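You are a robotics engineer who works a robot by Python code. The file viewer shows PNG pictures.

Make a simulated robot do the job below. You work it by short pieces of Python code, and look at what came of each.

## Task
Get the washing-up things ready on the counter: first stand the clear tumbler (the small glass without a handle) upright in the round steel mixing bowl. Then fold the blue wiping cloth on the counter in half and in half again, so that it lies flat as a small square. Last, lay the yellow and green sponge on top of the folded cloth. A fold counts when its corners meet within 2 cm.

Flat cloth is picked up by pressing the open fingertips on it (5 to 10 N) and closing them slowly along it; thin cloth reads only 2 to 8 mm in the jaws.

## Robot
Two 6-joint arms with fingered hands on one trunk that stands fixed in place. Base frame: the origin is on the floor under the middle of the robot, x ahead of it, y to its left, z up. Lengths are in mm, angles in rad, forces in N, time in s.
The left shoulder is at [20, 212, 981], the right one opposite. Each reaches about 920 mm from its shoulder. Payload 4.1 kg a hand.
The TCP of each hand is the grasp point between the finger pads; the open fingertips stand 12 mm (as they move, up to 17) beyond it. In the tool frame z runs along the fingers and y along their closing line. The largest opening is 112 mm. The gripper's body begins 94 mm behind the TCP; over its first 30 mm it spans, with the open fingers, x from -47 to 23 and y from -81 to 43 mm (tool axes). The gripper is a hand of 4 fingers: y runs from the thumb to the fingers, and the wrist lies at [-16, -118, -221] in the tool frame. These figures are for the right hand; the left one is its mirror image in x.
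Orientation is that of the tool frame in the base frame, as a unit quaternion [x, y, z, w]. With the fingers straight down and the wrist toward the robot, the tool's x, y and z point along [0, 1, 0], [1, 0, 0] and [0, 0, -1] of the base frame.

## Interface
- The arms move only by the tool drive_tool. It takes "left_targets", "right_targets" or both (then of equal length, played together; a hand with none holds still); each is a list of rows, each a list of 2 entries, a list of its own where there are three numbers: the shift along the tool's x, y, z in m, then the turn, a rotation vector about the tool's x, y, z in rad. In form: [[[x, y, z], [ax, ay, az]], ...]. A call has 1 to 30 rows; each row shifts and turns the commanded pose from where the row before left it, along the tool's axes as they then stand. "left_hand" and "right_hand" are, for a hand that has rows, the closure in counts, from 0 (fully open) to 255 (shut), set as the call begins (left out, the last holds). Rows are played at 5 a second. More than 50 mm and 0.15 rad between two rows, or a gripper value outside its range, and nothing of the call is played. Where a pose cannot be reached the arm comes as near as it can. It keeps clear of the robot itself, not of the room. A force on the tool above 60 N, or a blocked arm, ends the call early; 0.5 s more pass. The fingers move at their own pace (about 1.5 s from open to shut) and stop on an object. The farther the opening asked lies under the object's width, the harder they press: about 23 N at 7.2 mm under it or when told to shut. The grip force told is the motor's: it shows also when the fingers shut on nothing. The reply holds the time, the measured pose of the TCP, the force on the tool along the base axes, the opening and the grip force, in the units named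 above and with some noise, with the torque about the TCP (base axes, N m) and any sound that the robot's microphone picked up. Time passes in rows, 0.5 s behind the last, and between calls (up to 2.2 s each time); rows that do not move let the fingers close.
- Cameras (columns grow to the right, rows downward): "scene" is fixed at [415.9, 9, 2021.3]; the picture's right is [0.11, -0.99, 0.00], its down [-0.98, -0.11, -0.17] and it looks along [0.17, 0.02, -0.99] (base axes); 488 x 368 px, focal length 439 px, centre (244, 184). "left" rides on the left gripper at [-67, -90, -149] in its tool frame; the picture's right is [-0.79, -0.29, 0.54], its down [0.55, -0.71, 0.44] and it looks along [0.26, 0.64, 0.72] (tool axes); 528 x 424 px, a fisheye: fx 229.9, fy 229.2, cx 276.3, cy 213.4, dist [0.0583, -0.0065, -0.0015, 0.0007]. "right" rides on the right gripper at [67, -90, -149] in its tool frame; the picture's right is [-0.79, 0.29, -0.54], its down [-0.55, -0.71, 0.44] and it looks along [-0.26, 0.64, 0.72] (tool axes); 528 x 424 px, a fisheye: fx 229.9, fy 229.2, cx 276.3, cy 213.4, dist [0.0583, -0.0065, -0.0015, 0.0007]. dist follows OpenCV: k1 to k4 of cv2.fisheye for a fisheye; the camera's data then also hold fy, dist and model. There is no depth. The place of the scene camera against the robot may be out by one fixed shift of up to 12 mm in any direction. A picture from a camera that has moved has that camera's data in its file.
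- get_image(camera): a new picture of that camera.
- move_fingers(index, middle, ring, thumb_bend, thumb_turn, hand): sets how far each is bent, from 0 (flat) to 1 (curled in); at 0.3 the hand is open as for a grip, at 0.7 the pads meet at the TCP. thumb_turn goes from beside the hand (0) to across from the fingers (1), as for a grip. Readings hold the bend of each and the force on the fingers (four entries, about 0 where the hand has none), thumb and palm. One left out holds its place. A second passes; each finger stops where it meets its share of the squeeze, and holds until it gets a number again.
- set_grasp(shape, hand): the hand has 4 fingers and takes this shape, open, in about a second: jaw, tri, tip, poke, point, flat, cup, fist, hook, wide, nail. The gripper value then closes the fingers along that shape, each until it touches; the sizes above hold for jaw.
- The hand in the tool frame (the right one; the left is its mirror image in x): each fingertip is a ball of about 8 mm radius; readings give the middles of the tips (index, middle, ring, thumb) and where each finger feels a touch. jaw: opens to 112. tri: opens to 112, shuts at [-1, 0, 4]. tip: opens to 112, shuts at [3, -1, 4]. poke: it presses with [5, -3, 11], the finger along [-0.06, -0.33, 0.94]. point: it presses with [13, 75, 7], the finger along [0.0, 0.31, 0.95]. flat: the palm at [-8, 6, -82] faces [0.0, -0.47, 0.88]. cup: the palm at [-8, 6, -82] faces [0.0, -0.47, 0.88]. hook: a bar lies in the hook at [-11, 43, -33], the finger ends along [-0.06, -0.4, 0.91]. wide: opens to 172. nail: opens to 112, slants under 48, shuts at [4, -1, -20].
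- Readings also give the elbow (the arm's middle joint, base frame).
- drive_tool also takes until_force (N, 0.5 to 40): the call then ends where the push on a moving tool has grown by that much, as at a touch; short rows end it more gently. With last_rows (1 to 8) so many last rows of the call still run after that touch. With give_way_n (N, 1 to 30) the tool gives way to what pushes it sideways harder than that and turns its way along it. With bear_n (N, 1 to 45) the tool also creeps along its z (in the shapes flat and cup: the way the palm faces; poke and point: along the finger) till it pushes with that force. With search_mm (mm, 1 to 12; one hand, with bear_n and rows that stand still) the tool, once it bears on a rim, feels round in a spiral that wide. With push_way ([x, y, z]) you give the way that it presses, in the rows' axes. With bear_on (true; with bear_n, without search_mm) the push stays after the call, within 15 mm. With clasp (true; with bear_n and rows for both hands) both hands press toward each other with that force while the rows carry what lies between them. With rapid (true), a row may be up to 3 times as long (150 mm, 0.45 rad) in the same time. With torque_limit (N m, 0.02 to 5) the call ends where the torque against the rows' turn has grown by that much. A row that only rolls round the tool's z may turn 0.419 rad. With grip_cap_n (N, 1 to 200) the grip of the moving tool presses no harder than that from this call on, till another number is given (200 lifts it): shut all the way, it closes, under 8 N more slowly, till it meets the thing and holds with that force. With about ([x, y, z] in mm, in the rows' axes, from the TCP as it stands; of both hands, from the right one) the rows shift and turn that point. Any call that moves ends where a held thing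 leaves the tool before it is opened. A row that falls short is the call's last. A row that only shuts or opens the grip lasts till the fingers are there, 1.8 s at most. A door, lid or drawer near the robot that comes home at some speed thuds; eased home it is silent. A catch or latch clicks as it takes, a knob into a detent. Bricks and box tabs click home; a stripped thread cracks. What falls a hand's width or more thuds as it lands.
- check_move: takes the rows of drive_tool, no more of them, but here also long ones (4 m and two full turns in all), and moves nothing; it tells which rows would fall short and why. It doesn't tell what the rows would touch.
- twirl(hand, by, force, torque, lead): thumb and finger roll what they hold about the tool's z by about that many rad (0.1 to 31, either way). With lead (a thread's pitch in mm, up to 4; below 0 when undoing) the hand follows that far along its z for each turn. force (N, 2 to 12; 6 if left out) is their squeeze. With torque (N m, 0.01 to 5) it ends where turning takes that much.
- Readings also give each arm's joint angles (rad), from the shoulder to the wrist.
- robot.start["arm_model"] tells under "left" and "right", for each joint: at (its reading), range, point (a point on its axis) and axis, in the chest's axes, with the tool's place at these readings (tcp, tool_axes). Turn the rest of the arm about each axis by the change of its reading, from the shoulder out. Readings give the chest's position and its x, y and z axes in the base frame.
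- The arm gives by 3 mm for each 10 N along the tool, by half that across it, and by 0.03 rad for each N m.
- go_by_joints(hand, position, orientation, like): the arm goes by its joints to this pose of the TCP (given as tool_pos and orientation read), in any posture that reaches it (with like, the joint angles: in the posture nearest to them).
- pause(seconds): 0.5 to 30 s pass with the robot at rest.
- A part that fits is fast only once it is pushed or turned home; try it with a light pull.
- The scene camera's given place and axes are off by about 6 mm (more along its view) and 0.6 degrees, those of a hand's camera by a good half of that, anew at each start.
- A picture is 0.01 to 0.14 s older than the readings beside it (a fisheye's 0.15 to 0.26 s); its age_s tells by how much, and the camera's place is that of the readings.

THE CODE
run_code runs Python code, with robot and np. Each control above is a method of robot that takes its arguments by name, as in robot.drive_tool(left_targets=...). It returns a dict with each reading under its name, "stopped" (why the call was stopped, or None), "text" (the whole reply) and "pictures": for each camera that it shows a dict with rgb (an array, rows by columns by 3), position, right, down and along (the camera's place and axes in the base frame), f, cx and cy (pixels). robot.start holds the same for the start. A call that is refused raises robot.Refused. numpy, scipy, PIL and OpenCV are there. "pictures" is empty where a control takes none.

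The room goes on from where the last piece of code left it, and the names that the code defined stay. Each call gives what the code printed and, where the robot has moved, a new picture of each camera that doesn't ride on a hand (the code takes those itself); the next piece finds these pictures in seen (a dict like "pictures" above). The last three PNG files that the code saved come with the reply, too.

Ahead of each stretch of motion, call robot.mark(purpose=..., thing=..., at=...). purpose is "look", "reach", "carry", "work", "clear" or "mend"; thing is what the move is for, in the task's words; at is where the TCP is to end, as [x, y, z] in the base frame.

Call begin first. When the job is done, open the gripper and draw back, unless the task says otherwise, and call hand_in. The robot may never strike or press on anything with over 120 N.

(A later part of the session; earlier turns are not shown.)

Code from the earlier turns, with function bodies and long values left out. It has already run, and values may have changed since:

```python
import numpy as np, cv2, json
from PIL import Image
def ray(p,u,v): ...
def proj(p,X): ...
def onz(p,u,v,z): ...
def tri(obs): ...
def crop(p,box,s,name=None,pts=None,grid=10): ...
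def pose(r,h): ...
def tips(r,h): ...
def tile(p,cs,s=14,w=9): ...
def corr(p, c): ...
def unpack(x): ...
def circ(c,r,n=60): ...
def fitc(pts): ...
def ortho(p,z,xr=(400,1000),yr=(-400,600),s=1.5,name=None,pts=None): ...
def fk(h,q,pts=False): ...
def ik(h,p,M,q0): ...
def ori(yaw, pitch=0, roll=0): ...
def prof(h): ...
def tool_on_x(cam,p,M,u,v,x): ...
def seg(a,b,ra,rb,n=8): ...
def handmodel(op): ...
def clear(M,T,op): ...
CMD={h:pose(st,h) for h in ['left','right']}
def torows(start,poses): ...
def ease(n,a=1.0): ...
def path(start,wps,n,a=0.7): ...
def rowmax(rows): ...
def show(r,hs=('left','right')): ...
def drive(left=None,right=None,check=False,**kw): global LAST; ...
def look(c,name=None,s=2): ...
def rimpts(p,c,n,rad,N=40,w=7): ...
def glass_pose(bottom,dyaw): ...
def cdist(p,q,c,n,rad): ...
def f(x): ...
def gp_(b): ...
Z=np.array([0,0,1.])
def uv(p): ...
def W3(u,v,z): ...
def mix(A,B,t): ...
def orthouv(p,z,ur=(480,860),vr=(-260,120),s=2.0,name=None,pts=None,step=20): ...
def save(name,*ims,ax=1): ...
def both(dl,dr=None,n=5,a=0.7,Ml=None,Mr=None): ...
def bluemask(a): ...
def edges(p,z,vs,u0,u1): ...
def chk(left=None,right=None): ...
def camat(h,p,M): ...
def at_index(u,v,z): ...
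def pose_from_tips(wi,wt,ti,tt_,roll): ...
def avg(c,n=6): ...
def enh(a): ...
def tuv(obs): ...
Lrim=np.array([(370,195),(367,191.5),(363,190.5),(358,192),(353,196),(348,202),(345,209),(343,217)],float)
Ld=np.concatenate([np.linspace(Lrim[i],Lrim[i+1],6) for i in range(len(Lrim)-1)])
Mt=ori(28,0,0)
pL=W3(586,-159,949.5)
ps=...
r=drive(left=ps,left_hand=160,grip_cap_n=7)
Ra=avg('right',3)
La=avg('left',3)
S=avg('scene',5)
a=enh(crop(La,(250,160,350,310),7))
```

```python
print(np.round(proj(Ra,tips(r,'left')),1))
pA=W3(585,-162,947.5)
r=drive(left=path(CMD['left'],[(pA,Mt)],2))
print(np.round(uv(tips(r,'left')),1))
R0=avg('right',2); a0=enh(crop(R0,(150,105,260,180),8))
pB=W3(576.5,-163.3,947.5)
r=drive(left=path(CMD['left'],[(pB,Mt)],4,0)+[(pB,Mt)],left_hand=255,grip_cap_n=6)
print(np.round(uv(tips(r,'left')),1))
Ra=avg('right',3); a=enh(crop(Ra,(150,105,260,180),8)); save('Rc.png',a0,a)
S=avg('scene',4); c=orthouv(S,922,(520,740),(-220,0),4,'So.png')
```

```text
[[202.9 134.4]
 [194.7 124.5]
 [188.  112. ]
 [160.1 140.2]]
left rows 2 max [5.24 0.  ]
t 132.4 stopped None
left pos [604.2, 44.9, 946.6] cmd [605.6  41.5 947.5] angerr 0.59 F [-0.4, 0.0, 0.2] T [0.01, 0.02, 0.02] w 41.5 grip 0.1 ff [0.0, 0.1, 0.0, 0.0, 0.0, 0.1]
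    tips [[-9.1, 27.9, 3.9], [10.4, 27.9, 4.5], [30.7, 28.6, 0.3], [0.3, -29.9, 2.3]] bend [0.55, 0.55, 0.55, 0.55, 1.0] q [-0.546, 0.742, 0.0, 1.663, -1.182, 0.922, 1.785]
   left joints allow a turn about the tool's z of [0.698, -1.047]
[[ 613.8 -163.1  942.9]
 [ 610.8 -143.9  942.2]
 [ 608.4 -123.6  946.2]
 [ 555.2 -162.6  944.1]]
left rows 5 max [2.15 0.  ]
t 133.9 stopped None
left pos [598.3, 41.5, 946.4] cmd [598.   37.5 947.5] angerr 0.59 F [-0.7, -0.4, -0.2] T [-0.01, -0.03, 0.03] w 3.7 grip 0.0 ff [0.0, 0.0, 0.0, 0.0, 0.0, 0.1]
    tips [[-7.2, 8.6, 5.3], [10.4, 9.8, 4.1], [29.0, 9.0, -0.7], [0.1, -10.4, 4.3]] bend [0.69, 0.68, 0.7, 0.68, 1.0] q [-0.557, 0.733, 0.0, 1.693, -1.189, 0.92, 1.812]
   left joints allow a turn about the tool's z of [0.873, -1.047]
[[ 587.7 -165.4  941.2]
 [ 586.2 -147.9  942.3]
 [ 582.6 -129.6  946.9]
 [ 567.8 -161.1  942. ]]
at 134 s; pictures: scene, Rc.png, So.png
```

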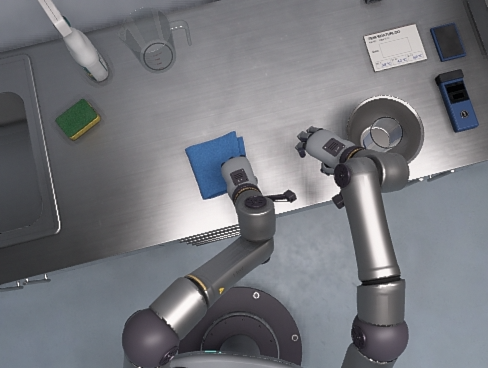

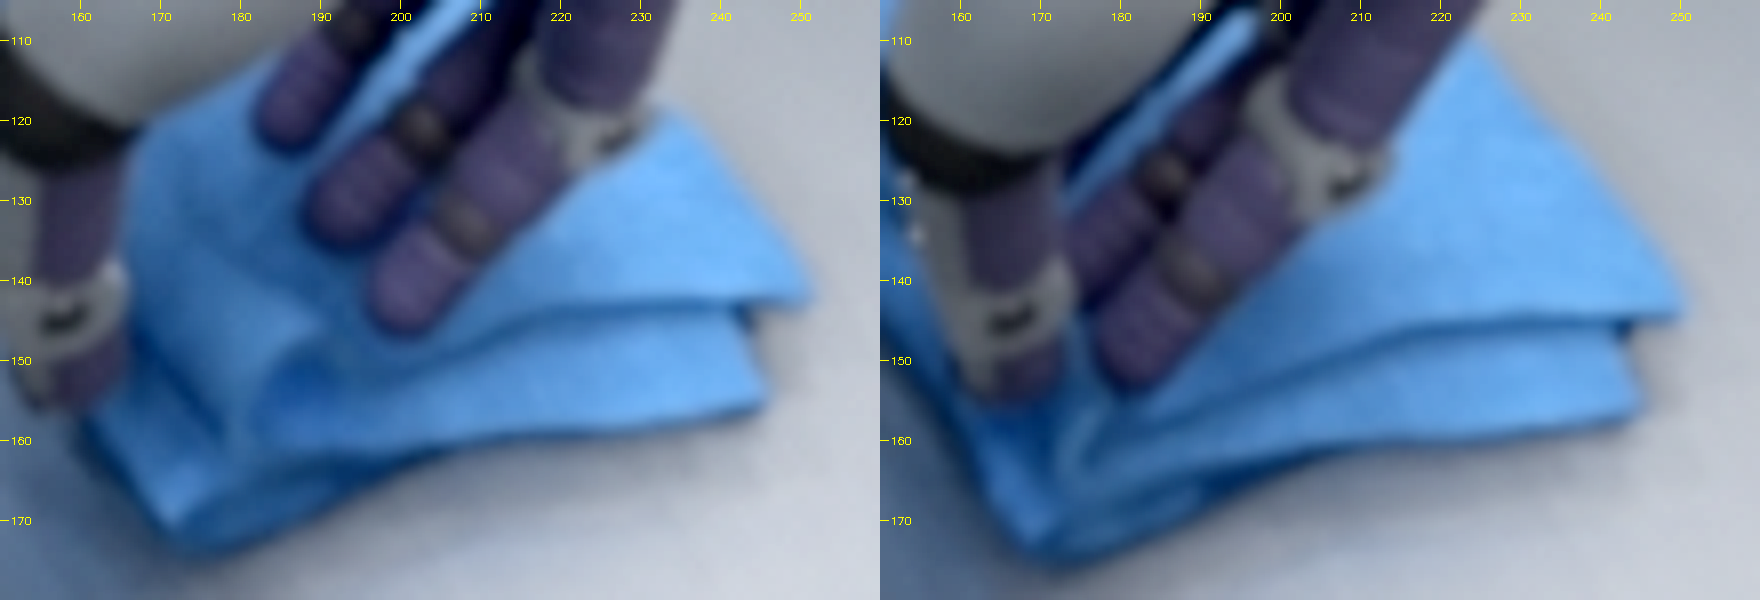

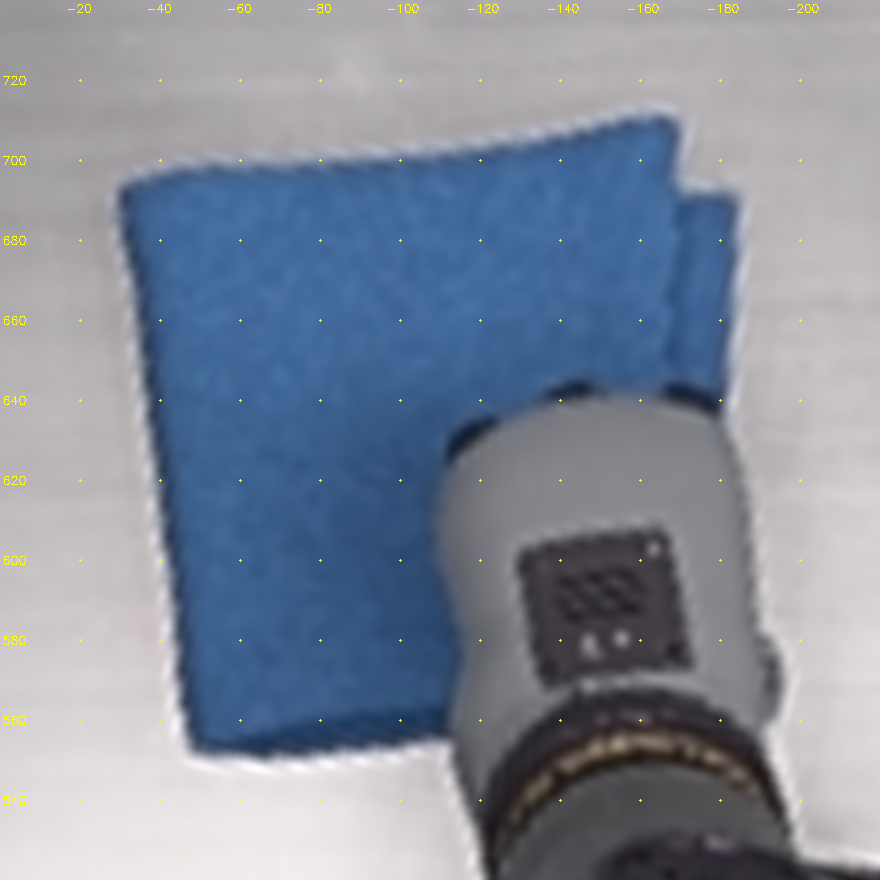

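```python
r=drive(left=[CMD['left']],left_hand=255,grip_cap_n=8)
print(np.round(uv(tips(r,'left')),1))
R0=avg('right',2); a0=enh(crop(R0,(150,105,260,180),8))
pC=W3(575,-163.5,962)
r=drive(left=path(CMD['left'],[(pC,Mt)],3))
print(np.round(uv(tips(r,'left')),1))
Ra=avg('right',3); a=enh(crop(Ra,(150,105,260,180),8)); save('Rc.png',a0,a)
S=avg('scene',4); c=orthouv(S,922,(520,740),(-220,0),4,'So.png')
La=avg('left',3); b=enh(crop(La,(240,150,360,310),6)); Image.fromarray(b).save('Lc.png')
```

```text
left rows 1 max [0. 0.]
t 134.9 stopped None
left pos [598.3, 41.4, 946.4] cmd [598.   37.5 947.5] angerr 0.59 F [0.1, 0.0, 0.3] T [-0.02, 0.0, -0.02] w 0.1 grip 8.3 ff [0.0, 0.1, 0.0, 0.0, 0.0, 0.0]
    tips [[-7.1, 6.9, 5.9], [11.3, 5.2, 5.0], [27.7, 1.1, 0.0], [0.7, -10.3, 4.5]] bend [0.67, 0.71, 0.72, 0.7, 1.0] q [-0.557, 0.733, 0.0, 1.693, -1.189, 0.92, 1.812]
   left_mean force [-0.15, 0.15, 0.42]
   right_mean force [0.54, -0.09, 0.0]
   left joints allow a turn about the tool's z of [0.873, -1.047]
[[ 586.  -165.7  940.6]
 [ 581.5 -147.8  941.3]
 [ 575.  -132.1  946.2]
 [ 567.8 -160.6  941.8]]
left rows 3 max [6.56 0.  ]
t 136.0 stopped None
left pos [596.4, 41.8, 960.3] cmd [596.7  36.8 962. ] angerr 0.59 F [0.2, 0.0, -0.3] T [0.01, -0.05, -0.02] w 0.1 grip 7.9 ff [0.0, 0.0, 0.0, 0.0, 0.1, 0.0]
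    tips [[-7.1, 6.9, 5.9], [11.3, 5.2, 5.0], [27.7, 1.1, 0.0], [0.7, -10.3, 4.5]] bend [0.67, 0.71, 0.72, 0.7, 1.0] q [-0.571, 0.717, 0.0, 1.669, -1.154, 0.944, 1.77]
   left joints allow a turn about the tool's z of [0.873, -0.873]
[[ 584.4 -164.7  954.5]
 [ 579.9 -146.8  955.2]
 [ 573.3 -131.1  960.1]
 [ 566.2 -159.6  955.7]]
at 136 s; pictures: scene, Rc.png, So.png, Lc.png
```

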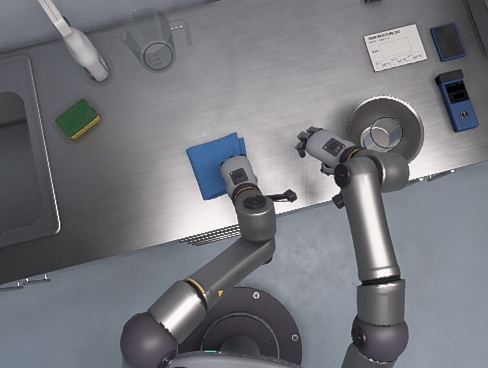

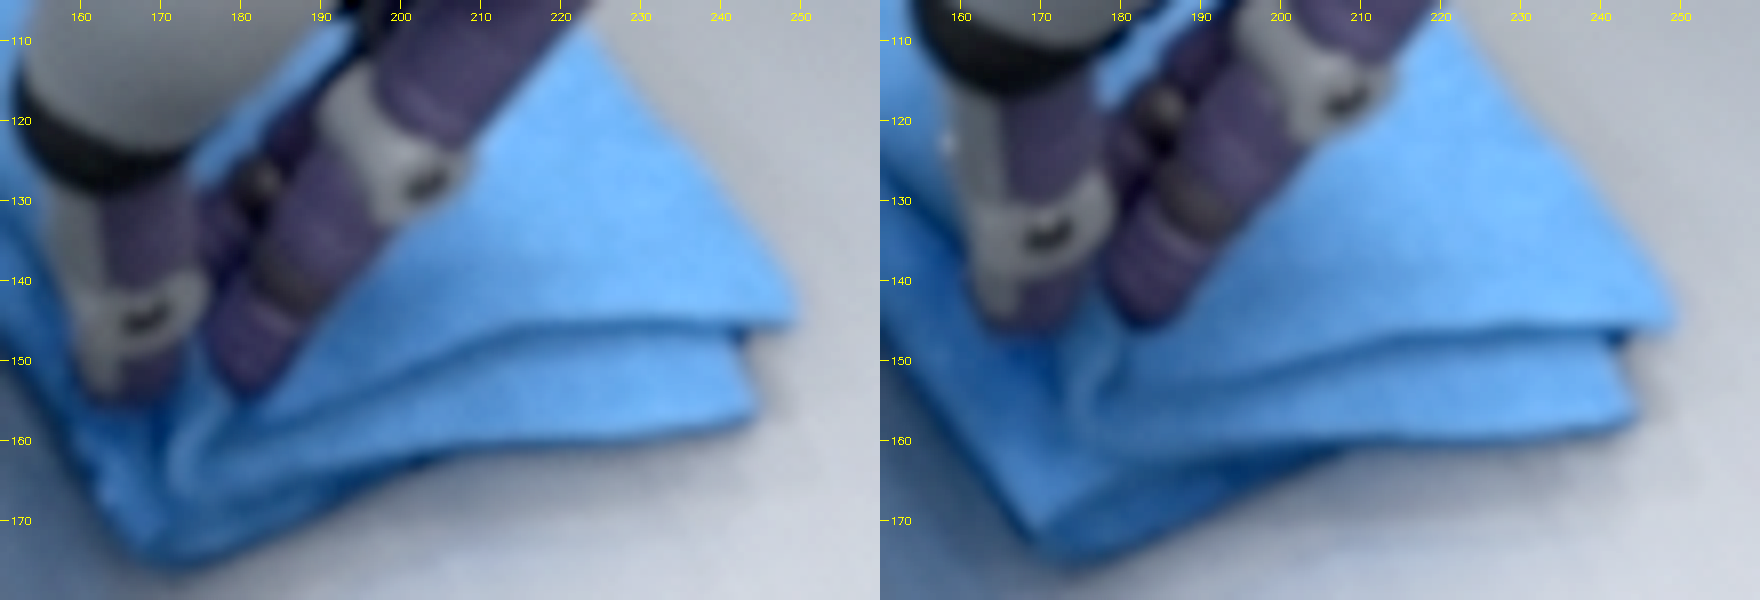

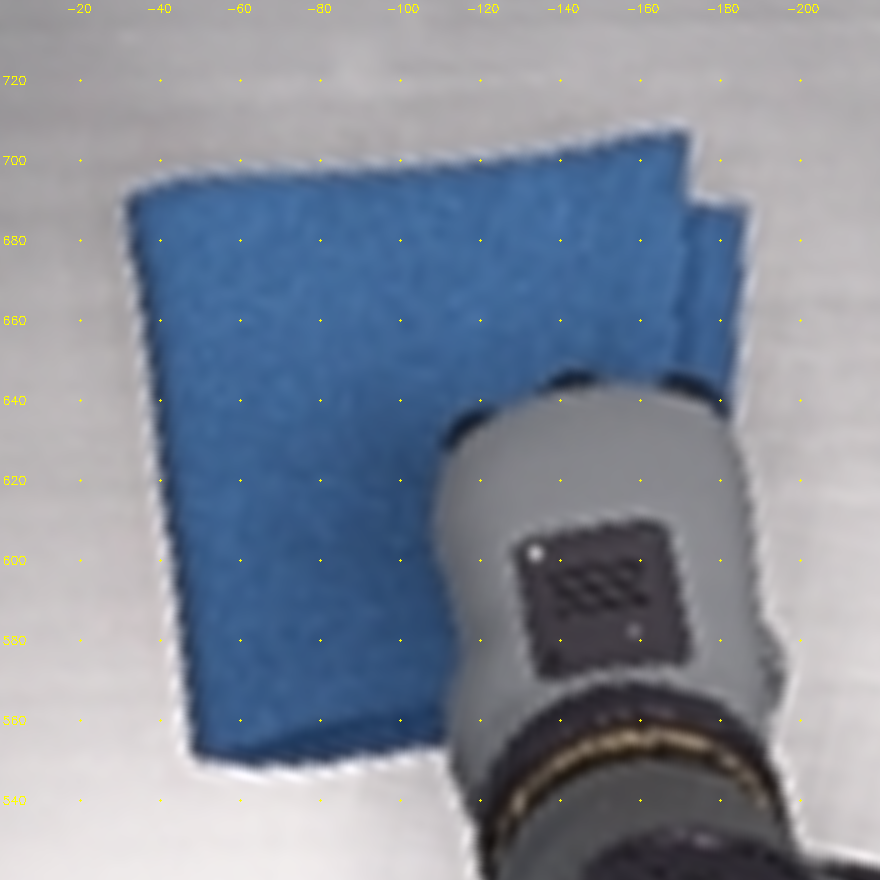

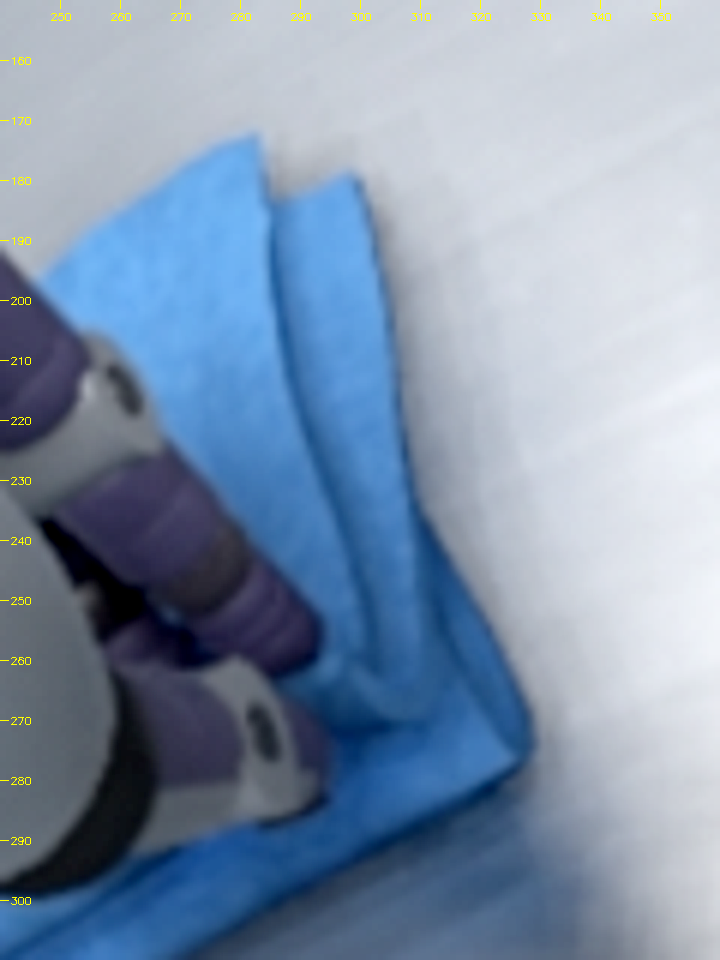

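```python
def view(tag=''):
    global Ra,La,S
    Ra=avg('right',3); La=avg('left',3); S=avg('scene',4)
    a=enh(crop(Ra,(120,80,270,190),7)); Image.fromarray(a).save('Rc.png')
    c=orthouv(S,920,(520,740),(-220,0),4); d=orthouv(Ra,916,(520,740),(-220,0),4); save('So.png',c,enh(d))
pD=W3(574,-152,987)
r=drive(left=path(CMD['left'],[(pD,Mt)],4))
view()
```

```text
left rows 4 max [8.88 0.  ]
t 137.1 stopped None
left pos [591.8, 50.8, 986.9] cmd [591.9  47.3 987. ] angerr 0.71 F [-0.6, 0.3, -0.1] T [0.0, -0.02, 0.0] w 0.1 grip 8.2 ff [0.0, 0.1, 0.0, 0.0, 0.0, 0.0]
    tips [[-7.1, 6.9, 5.9], [11.3, 5.2, 5.0], [27.7, 1.1, 0.0], [0.7, -10.3, 4.5]] bend [0.67, 0.71, 0.72, 0.7, 1.0] q [-0.579, 0.672, 0.0, 1.649, -1.108, 0.976, 1.703]
   left joints allow a turn about the tool's z of [0.873, -1.047]
at 137 s; pictures: scene, Rc.png, So.png
```

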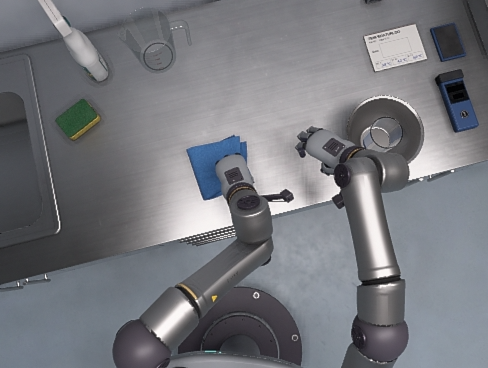

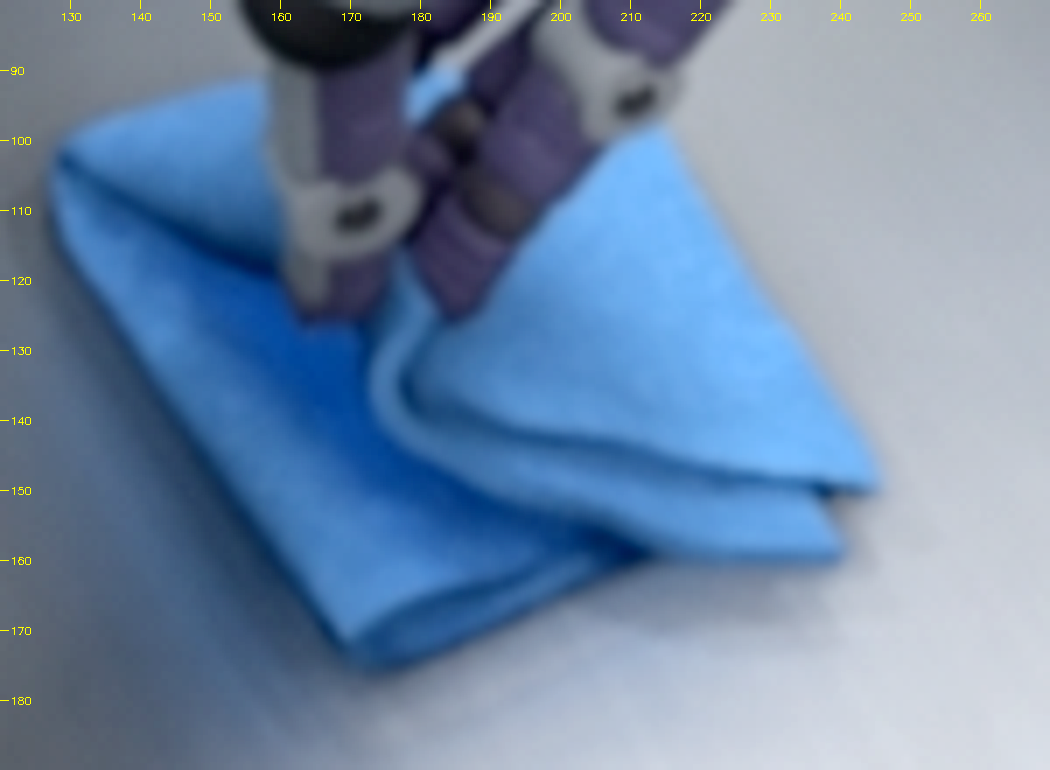

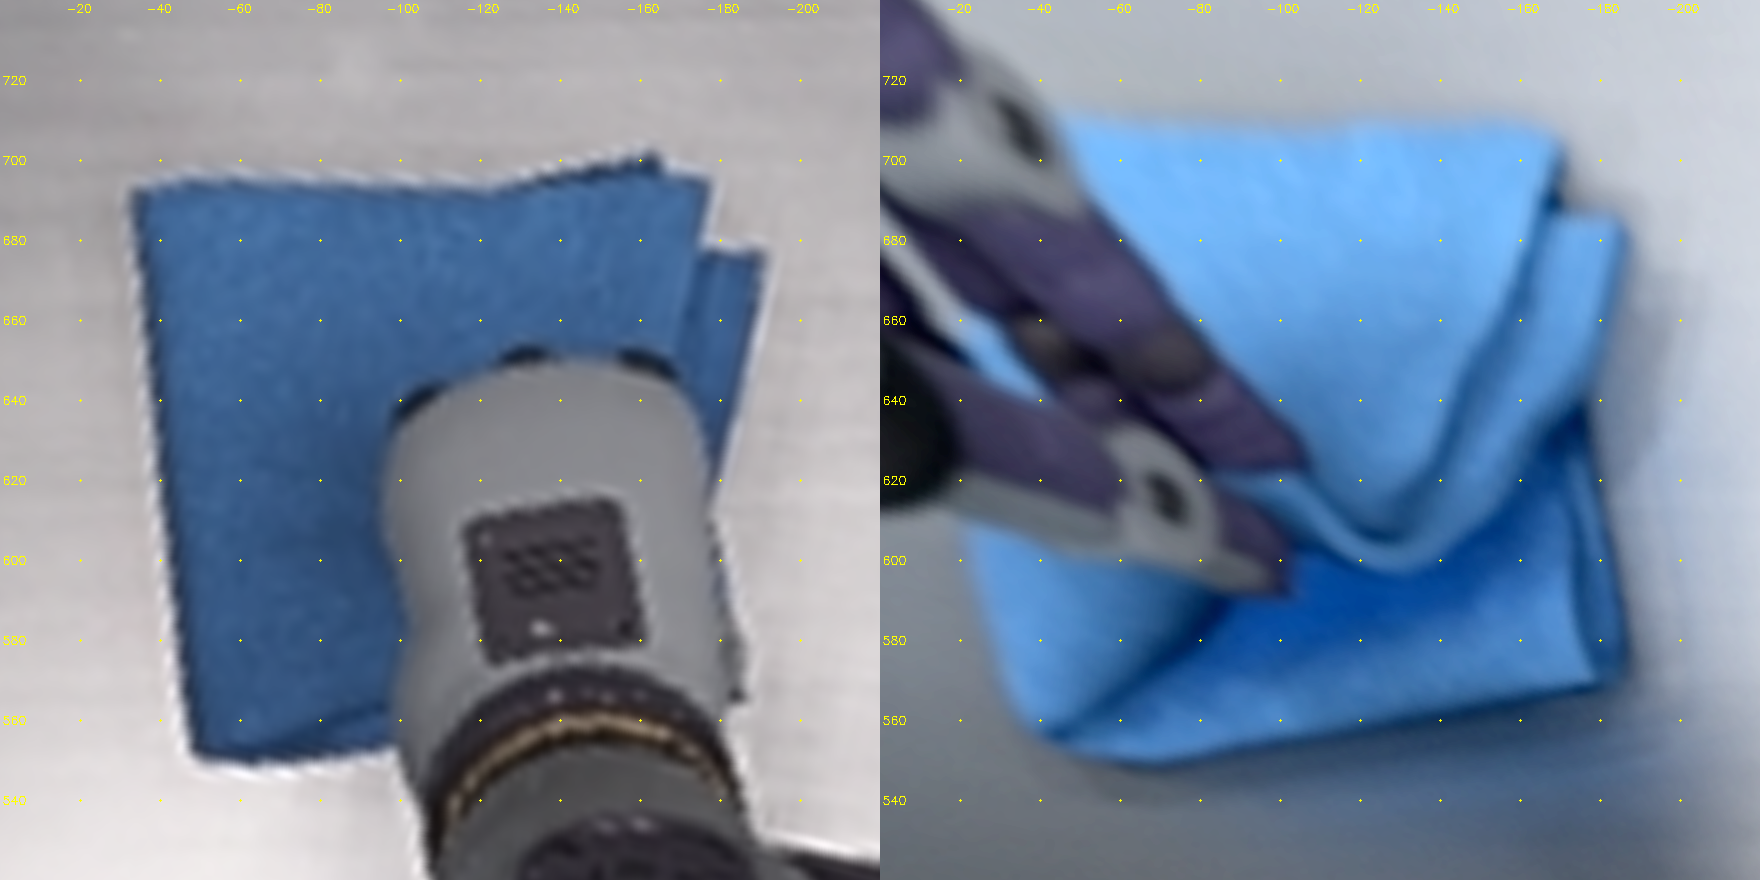

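```python
pE=W3(553,-154,981); Mt2=ori(24,8,0)
robot.mark(purpose='mend',thing='blue wiping cloth',at=[float(x) for x in pE])
r=drive(left=path(CMD['left'],[(pE,Mt2)],5))
view()
```

```text
left rows 5 max [6.06 0.04]
t 138.5 stopped None
left pos [573.4, 42.9, 979.8] cmd [572.8  38.4 981. ] angerr 0.41 F [-0.1, 0.7, -0.6] T [-0.02, 0.01, 0.01] w 0.1 grip 8.0 ff [0.0, 0.0, 0.0, 0.0, 0.0, 0.0]
    tips [[-7.1, 6.9, 5.9], [11.3, 5.2, 5.0], [27.7, 1.1, 0.0], [-0.9, -10.0, 4.6]] bend [0.67, 0.71, 0.72, 0.7, 1.0] q [-0.606, 0.616, 0.0, 1.887, -1.393, 0.929, 1.969]
   left joints allow a turn about the tool's z of [0.873, -1.222]
at 139 s; pictures: scene, Rc.png, So.png
```

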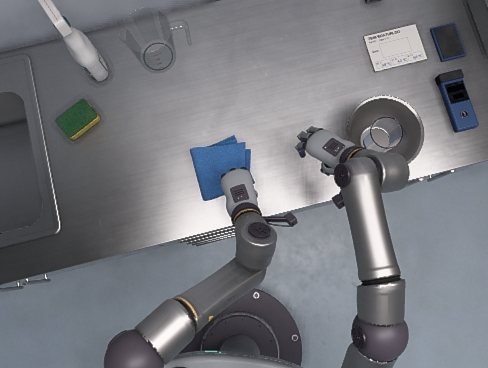

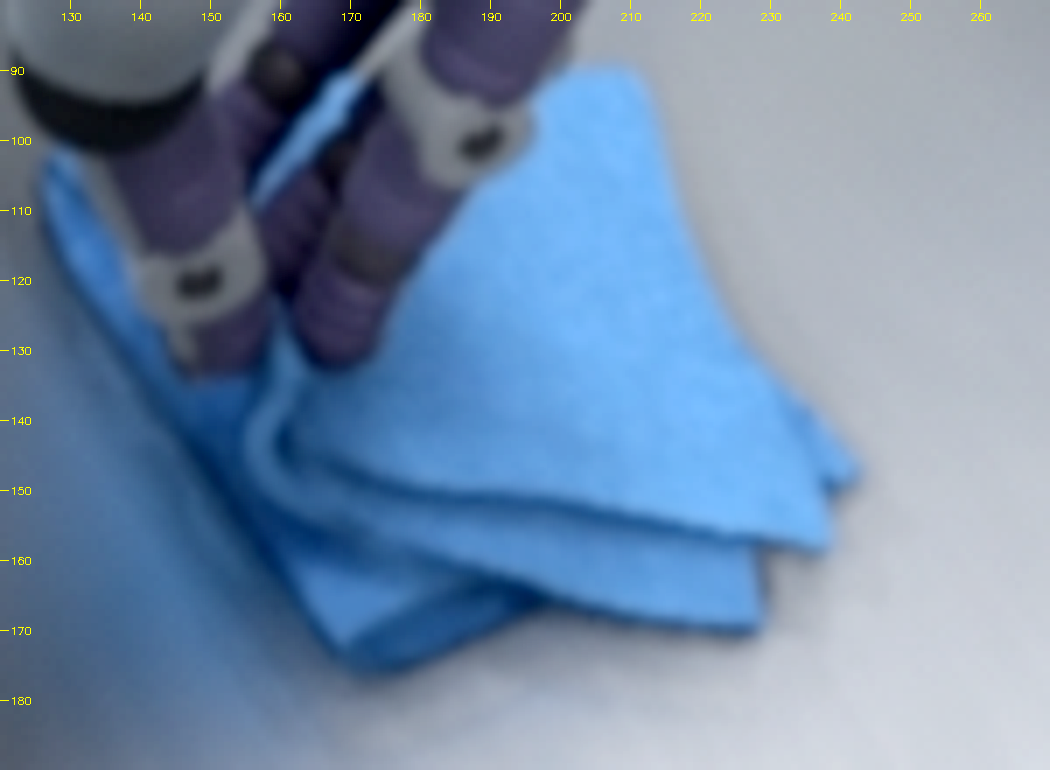

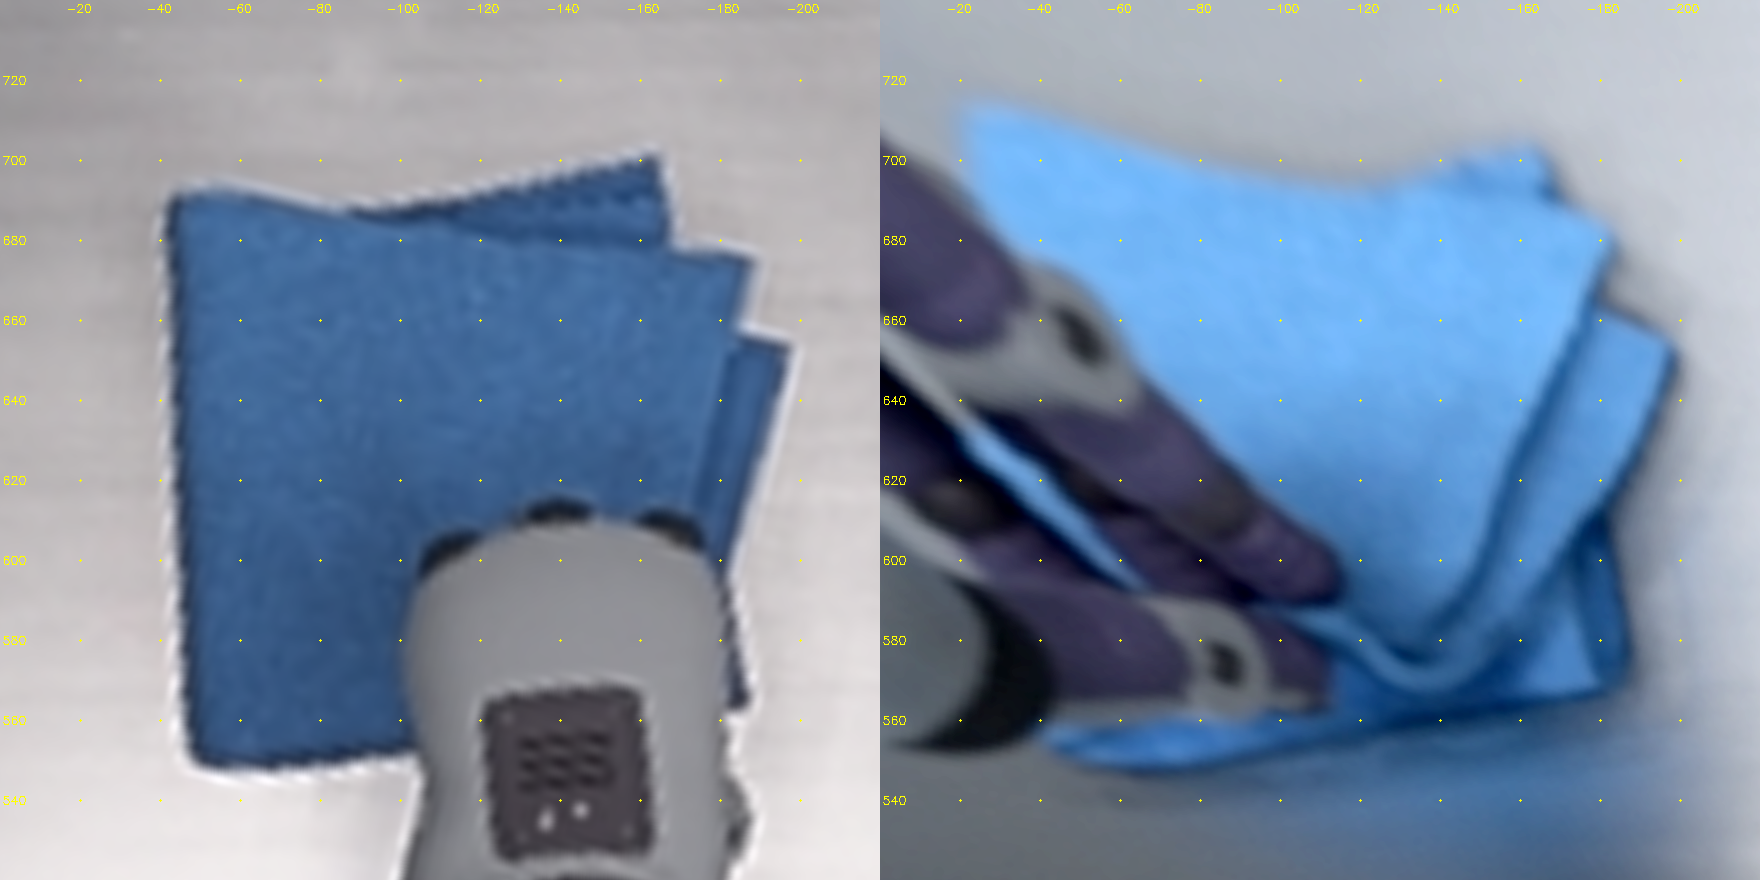

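```python
pF=W3(530,-166,947); Mt3=ori(18,20,0)
robot.mark(purpose='mend',thing='blue wiping cloth',at=[float(x) for x in pF])
ps=path(CMD['left'],[(W3(539,-161,966),mix(Mt2,Mt3,0.55)),(pF,Mt3)],6)
print(chk(left=ps))
r=drive(left=ps)
view()
```

```text
every row is in reach
left fingertips at the last pose, as now bent (base frame): [[565.0, 20.0, 942.0], [557.0, 36.0, 943.0], [547.0, 51.0, 946.0], [548.0, 20.0, 937.0]]
left rows 6 max [9.76 0.06]
t 140.2 stopped None
left pos [553.1, 21.7, 946.3] cmd [555.   19.5 947. ] angerr 0.45 F [0.3, -0.2, 0.4] T [0.02, 0.0, -0.02] w 0.1 grip 7.8 ff [0.0, 0.0, 0.0, 0.1, 0.0, 0.0]
    tips [[-7.1, 6.9, 5.9], [11.3, 5.2, 5.0], [27.7, 1.1, 0.0], [-0.7, -9.1, 4.8]] bend [0.67, 0.7, 0.72, 0.7, 1.0] q [-0.602, 0.642, 0.0, 2.152, -1.868, 1.007, 2.414]
   left joints allow a turn about the tool's z of [1.222, -1.396]
at 140 s; pictures: scene, Rc.png, So.png
```

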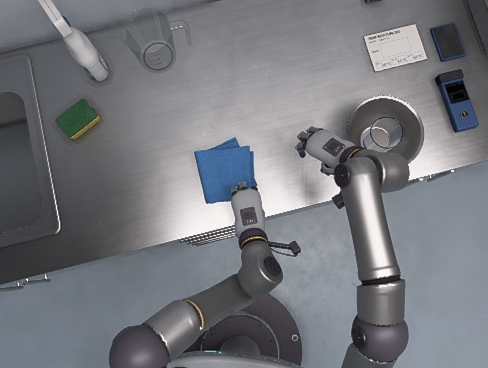

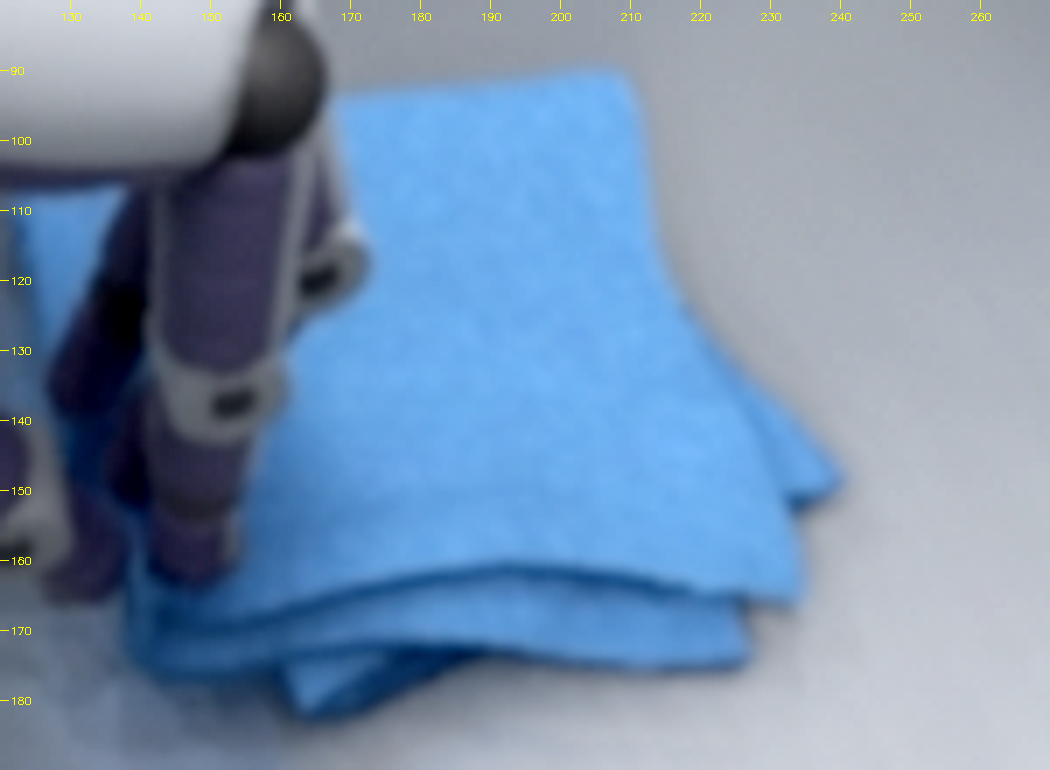

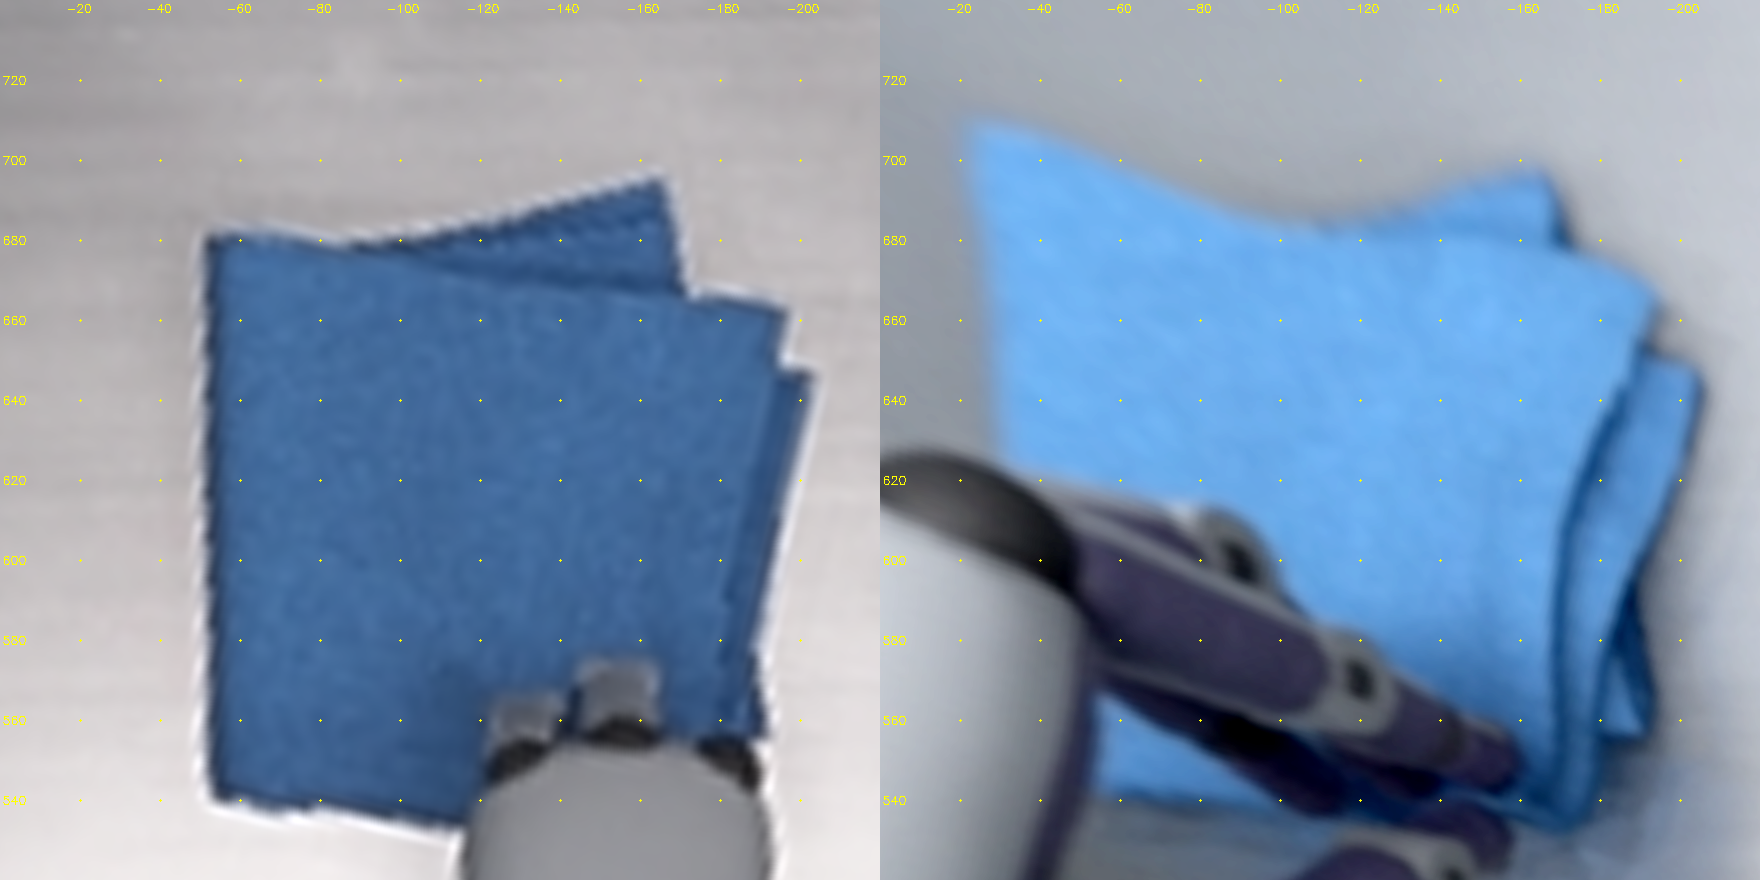

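```python
r=drive(left=[CMD['left']]+path(CMD['left'],[(W3(527,-166,975),ori(14,15,0))],4),left_hand=150)
view()
```

```text
left rows 5 max [9.08 0.04]
t 142.3 stopped None
left pos [551.5, 22.1, 972.4] cmd [552.2  18.5 975. ] angerr 0.31 F [-0.1, -0.5, -0.6] T [-0.01, 0.02, 0.03] w 44.8 grip 0.2 ff [0.1, 0.1, 0.0, 0.0, 0.0, 0.0]
    tips [[-9.2, 31.7, 4.1], [10.8, 30.4, 4.9], [31.0, 30.8, 0.6], [-0.7, -30.8, 3.1]] bend [0.53, 0.53, 0.54, 0.54, 1.0] q [-0.604, 0.56, 0.0, 2.105, -1.747, 0.873, 2.201]
   left joints allow a turn about the tool's z of [1.047, -1.571]
at 142 s; pictures: scene, Rc.png, So.png
```

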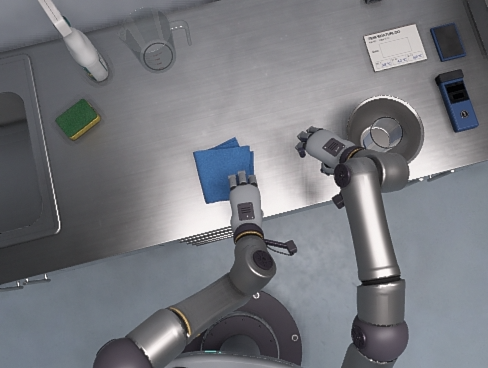

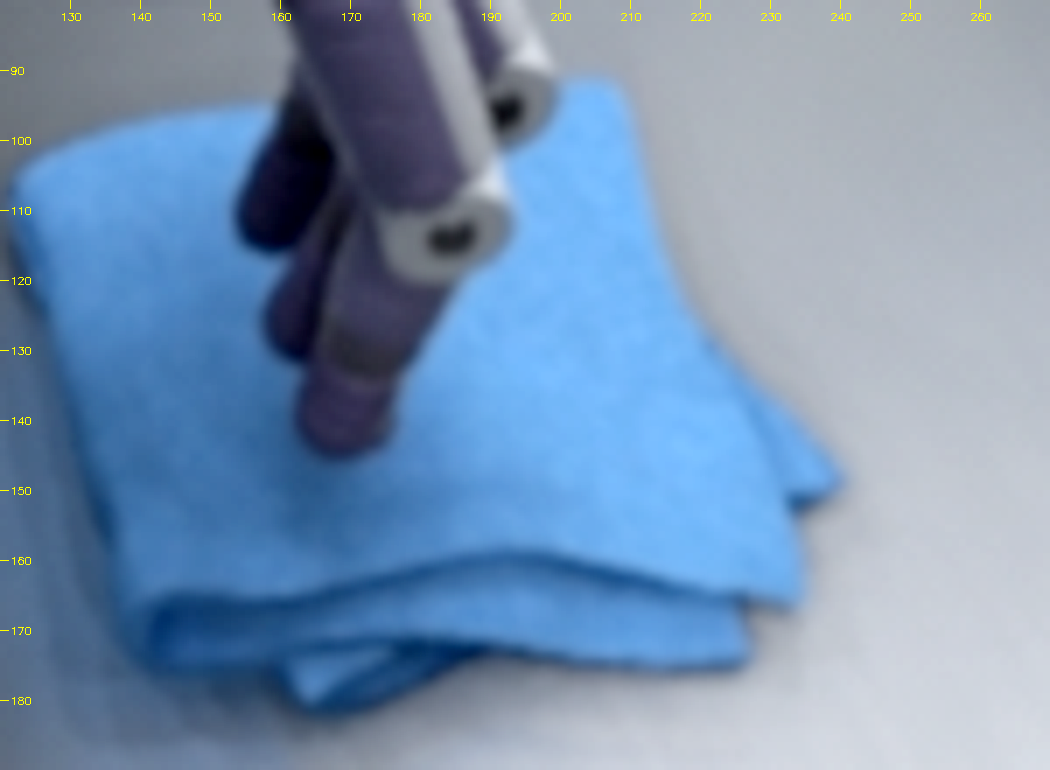

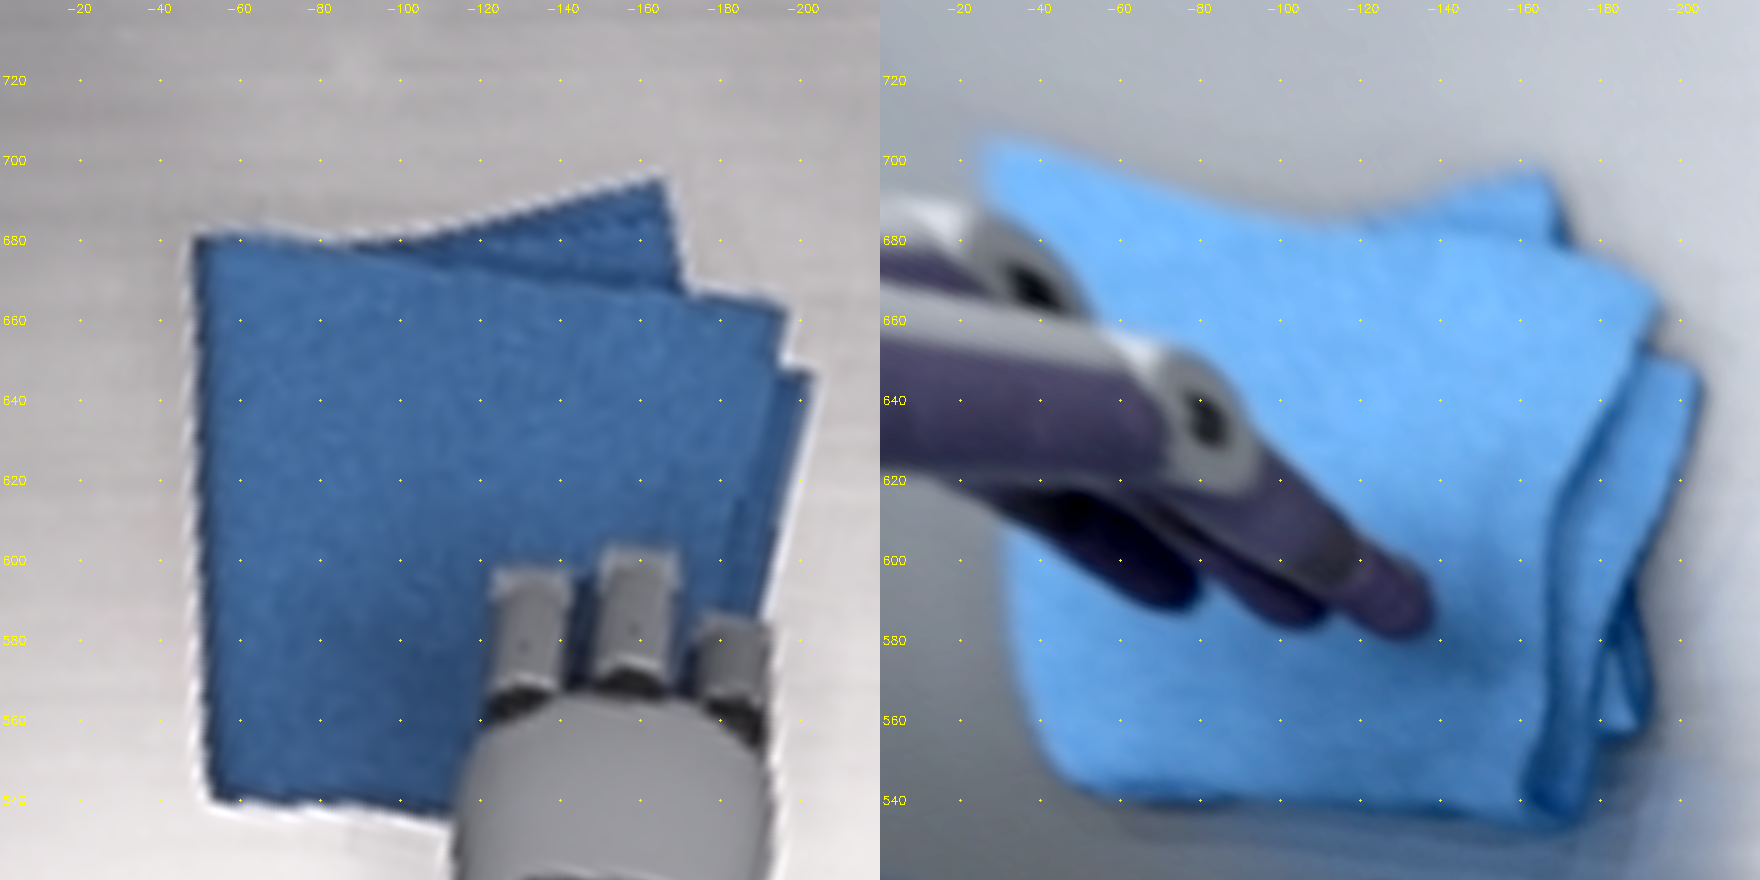

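```python
M9=ori(-63,-7,-6)
pG=W3(645.3,-183.5,948)
robot.mark(purpose='mend',thing='blue wiping cloth',at=[float(x) for x in pG-20*Z])
M0=CMD['left'][1]
ps=path(CMD['left'],[(W3(590,-172,984),mix(M0,M9,0.5)),(W3(638,-182,966),mix(M0,M9,0.93)),(pG,M9)],15,0.5)
print(chk(left=ps))
r=drive(left=ps,left_hand=203)
T=tips(r,'left'); print(np.round(uv(T),1))
Ra=avg('right',3); La=avg('left',3)
a=enh(crop(Ra,(170,110,270,190),12,pts=np.array([T[0]-(T[0][2]-915)*Z,T[1]-(T[1][2]-915)*Z,T[3]-(T[3][2]-922)*Z]))); Image.fromarray(a).save('Rc.png')
c=orthouv(La,917,(520,740),(-220,0),4,pts=T); d=orthouv(Ra,916,(520,740),(-220,0),4,pts=T); save('So.png',enh(c),enh(d))
```

```text
every row is in reach
left fingertips at the last pose, as now bent (base frame): [[675.0, 15.0, 937.0], [693.0, 24.0, 939.0], [711.0, 32.0, 946.0], [655.0, 74.0, 947.0]]
left rows 15 max [10.66  0.12]
t 145.7 stopped None
left pos [670.1, 47.0, 946.4] cmd [669.6  41.3 948. ] angerr 0.58 F [0.7, 0.4, -0.1] T [-0.02, 0.01, 0.02] w 24.1 grip 0.1 ff [0.1, 0.0, 0.1, 0.0, 0.0, 0.0]
    tips [[-7.7, 19.1, 4.7], [11.0, 19.4, 3.8], [29.9, 19.9, -0.6], [0.1, -20.2, 3.0]] bend [0.61, 0.62, 0.62, 0.61, 1.0] q [-0.347, 1.002, 0.0, 0.745, -0.021, 1.066, -0.84]
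   left joints allow a turn about the tool's z of [0.175, -0.524]
[[ 643.1 -197.4  938.8]
 [ 661.5 -195.5  941.6]
 [ 679.8 -194.3  948. ]
 [ 645.3 -158.   945.7]]
at 146 s; pictures: scene, Rc.png, So.png
```

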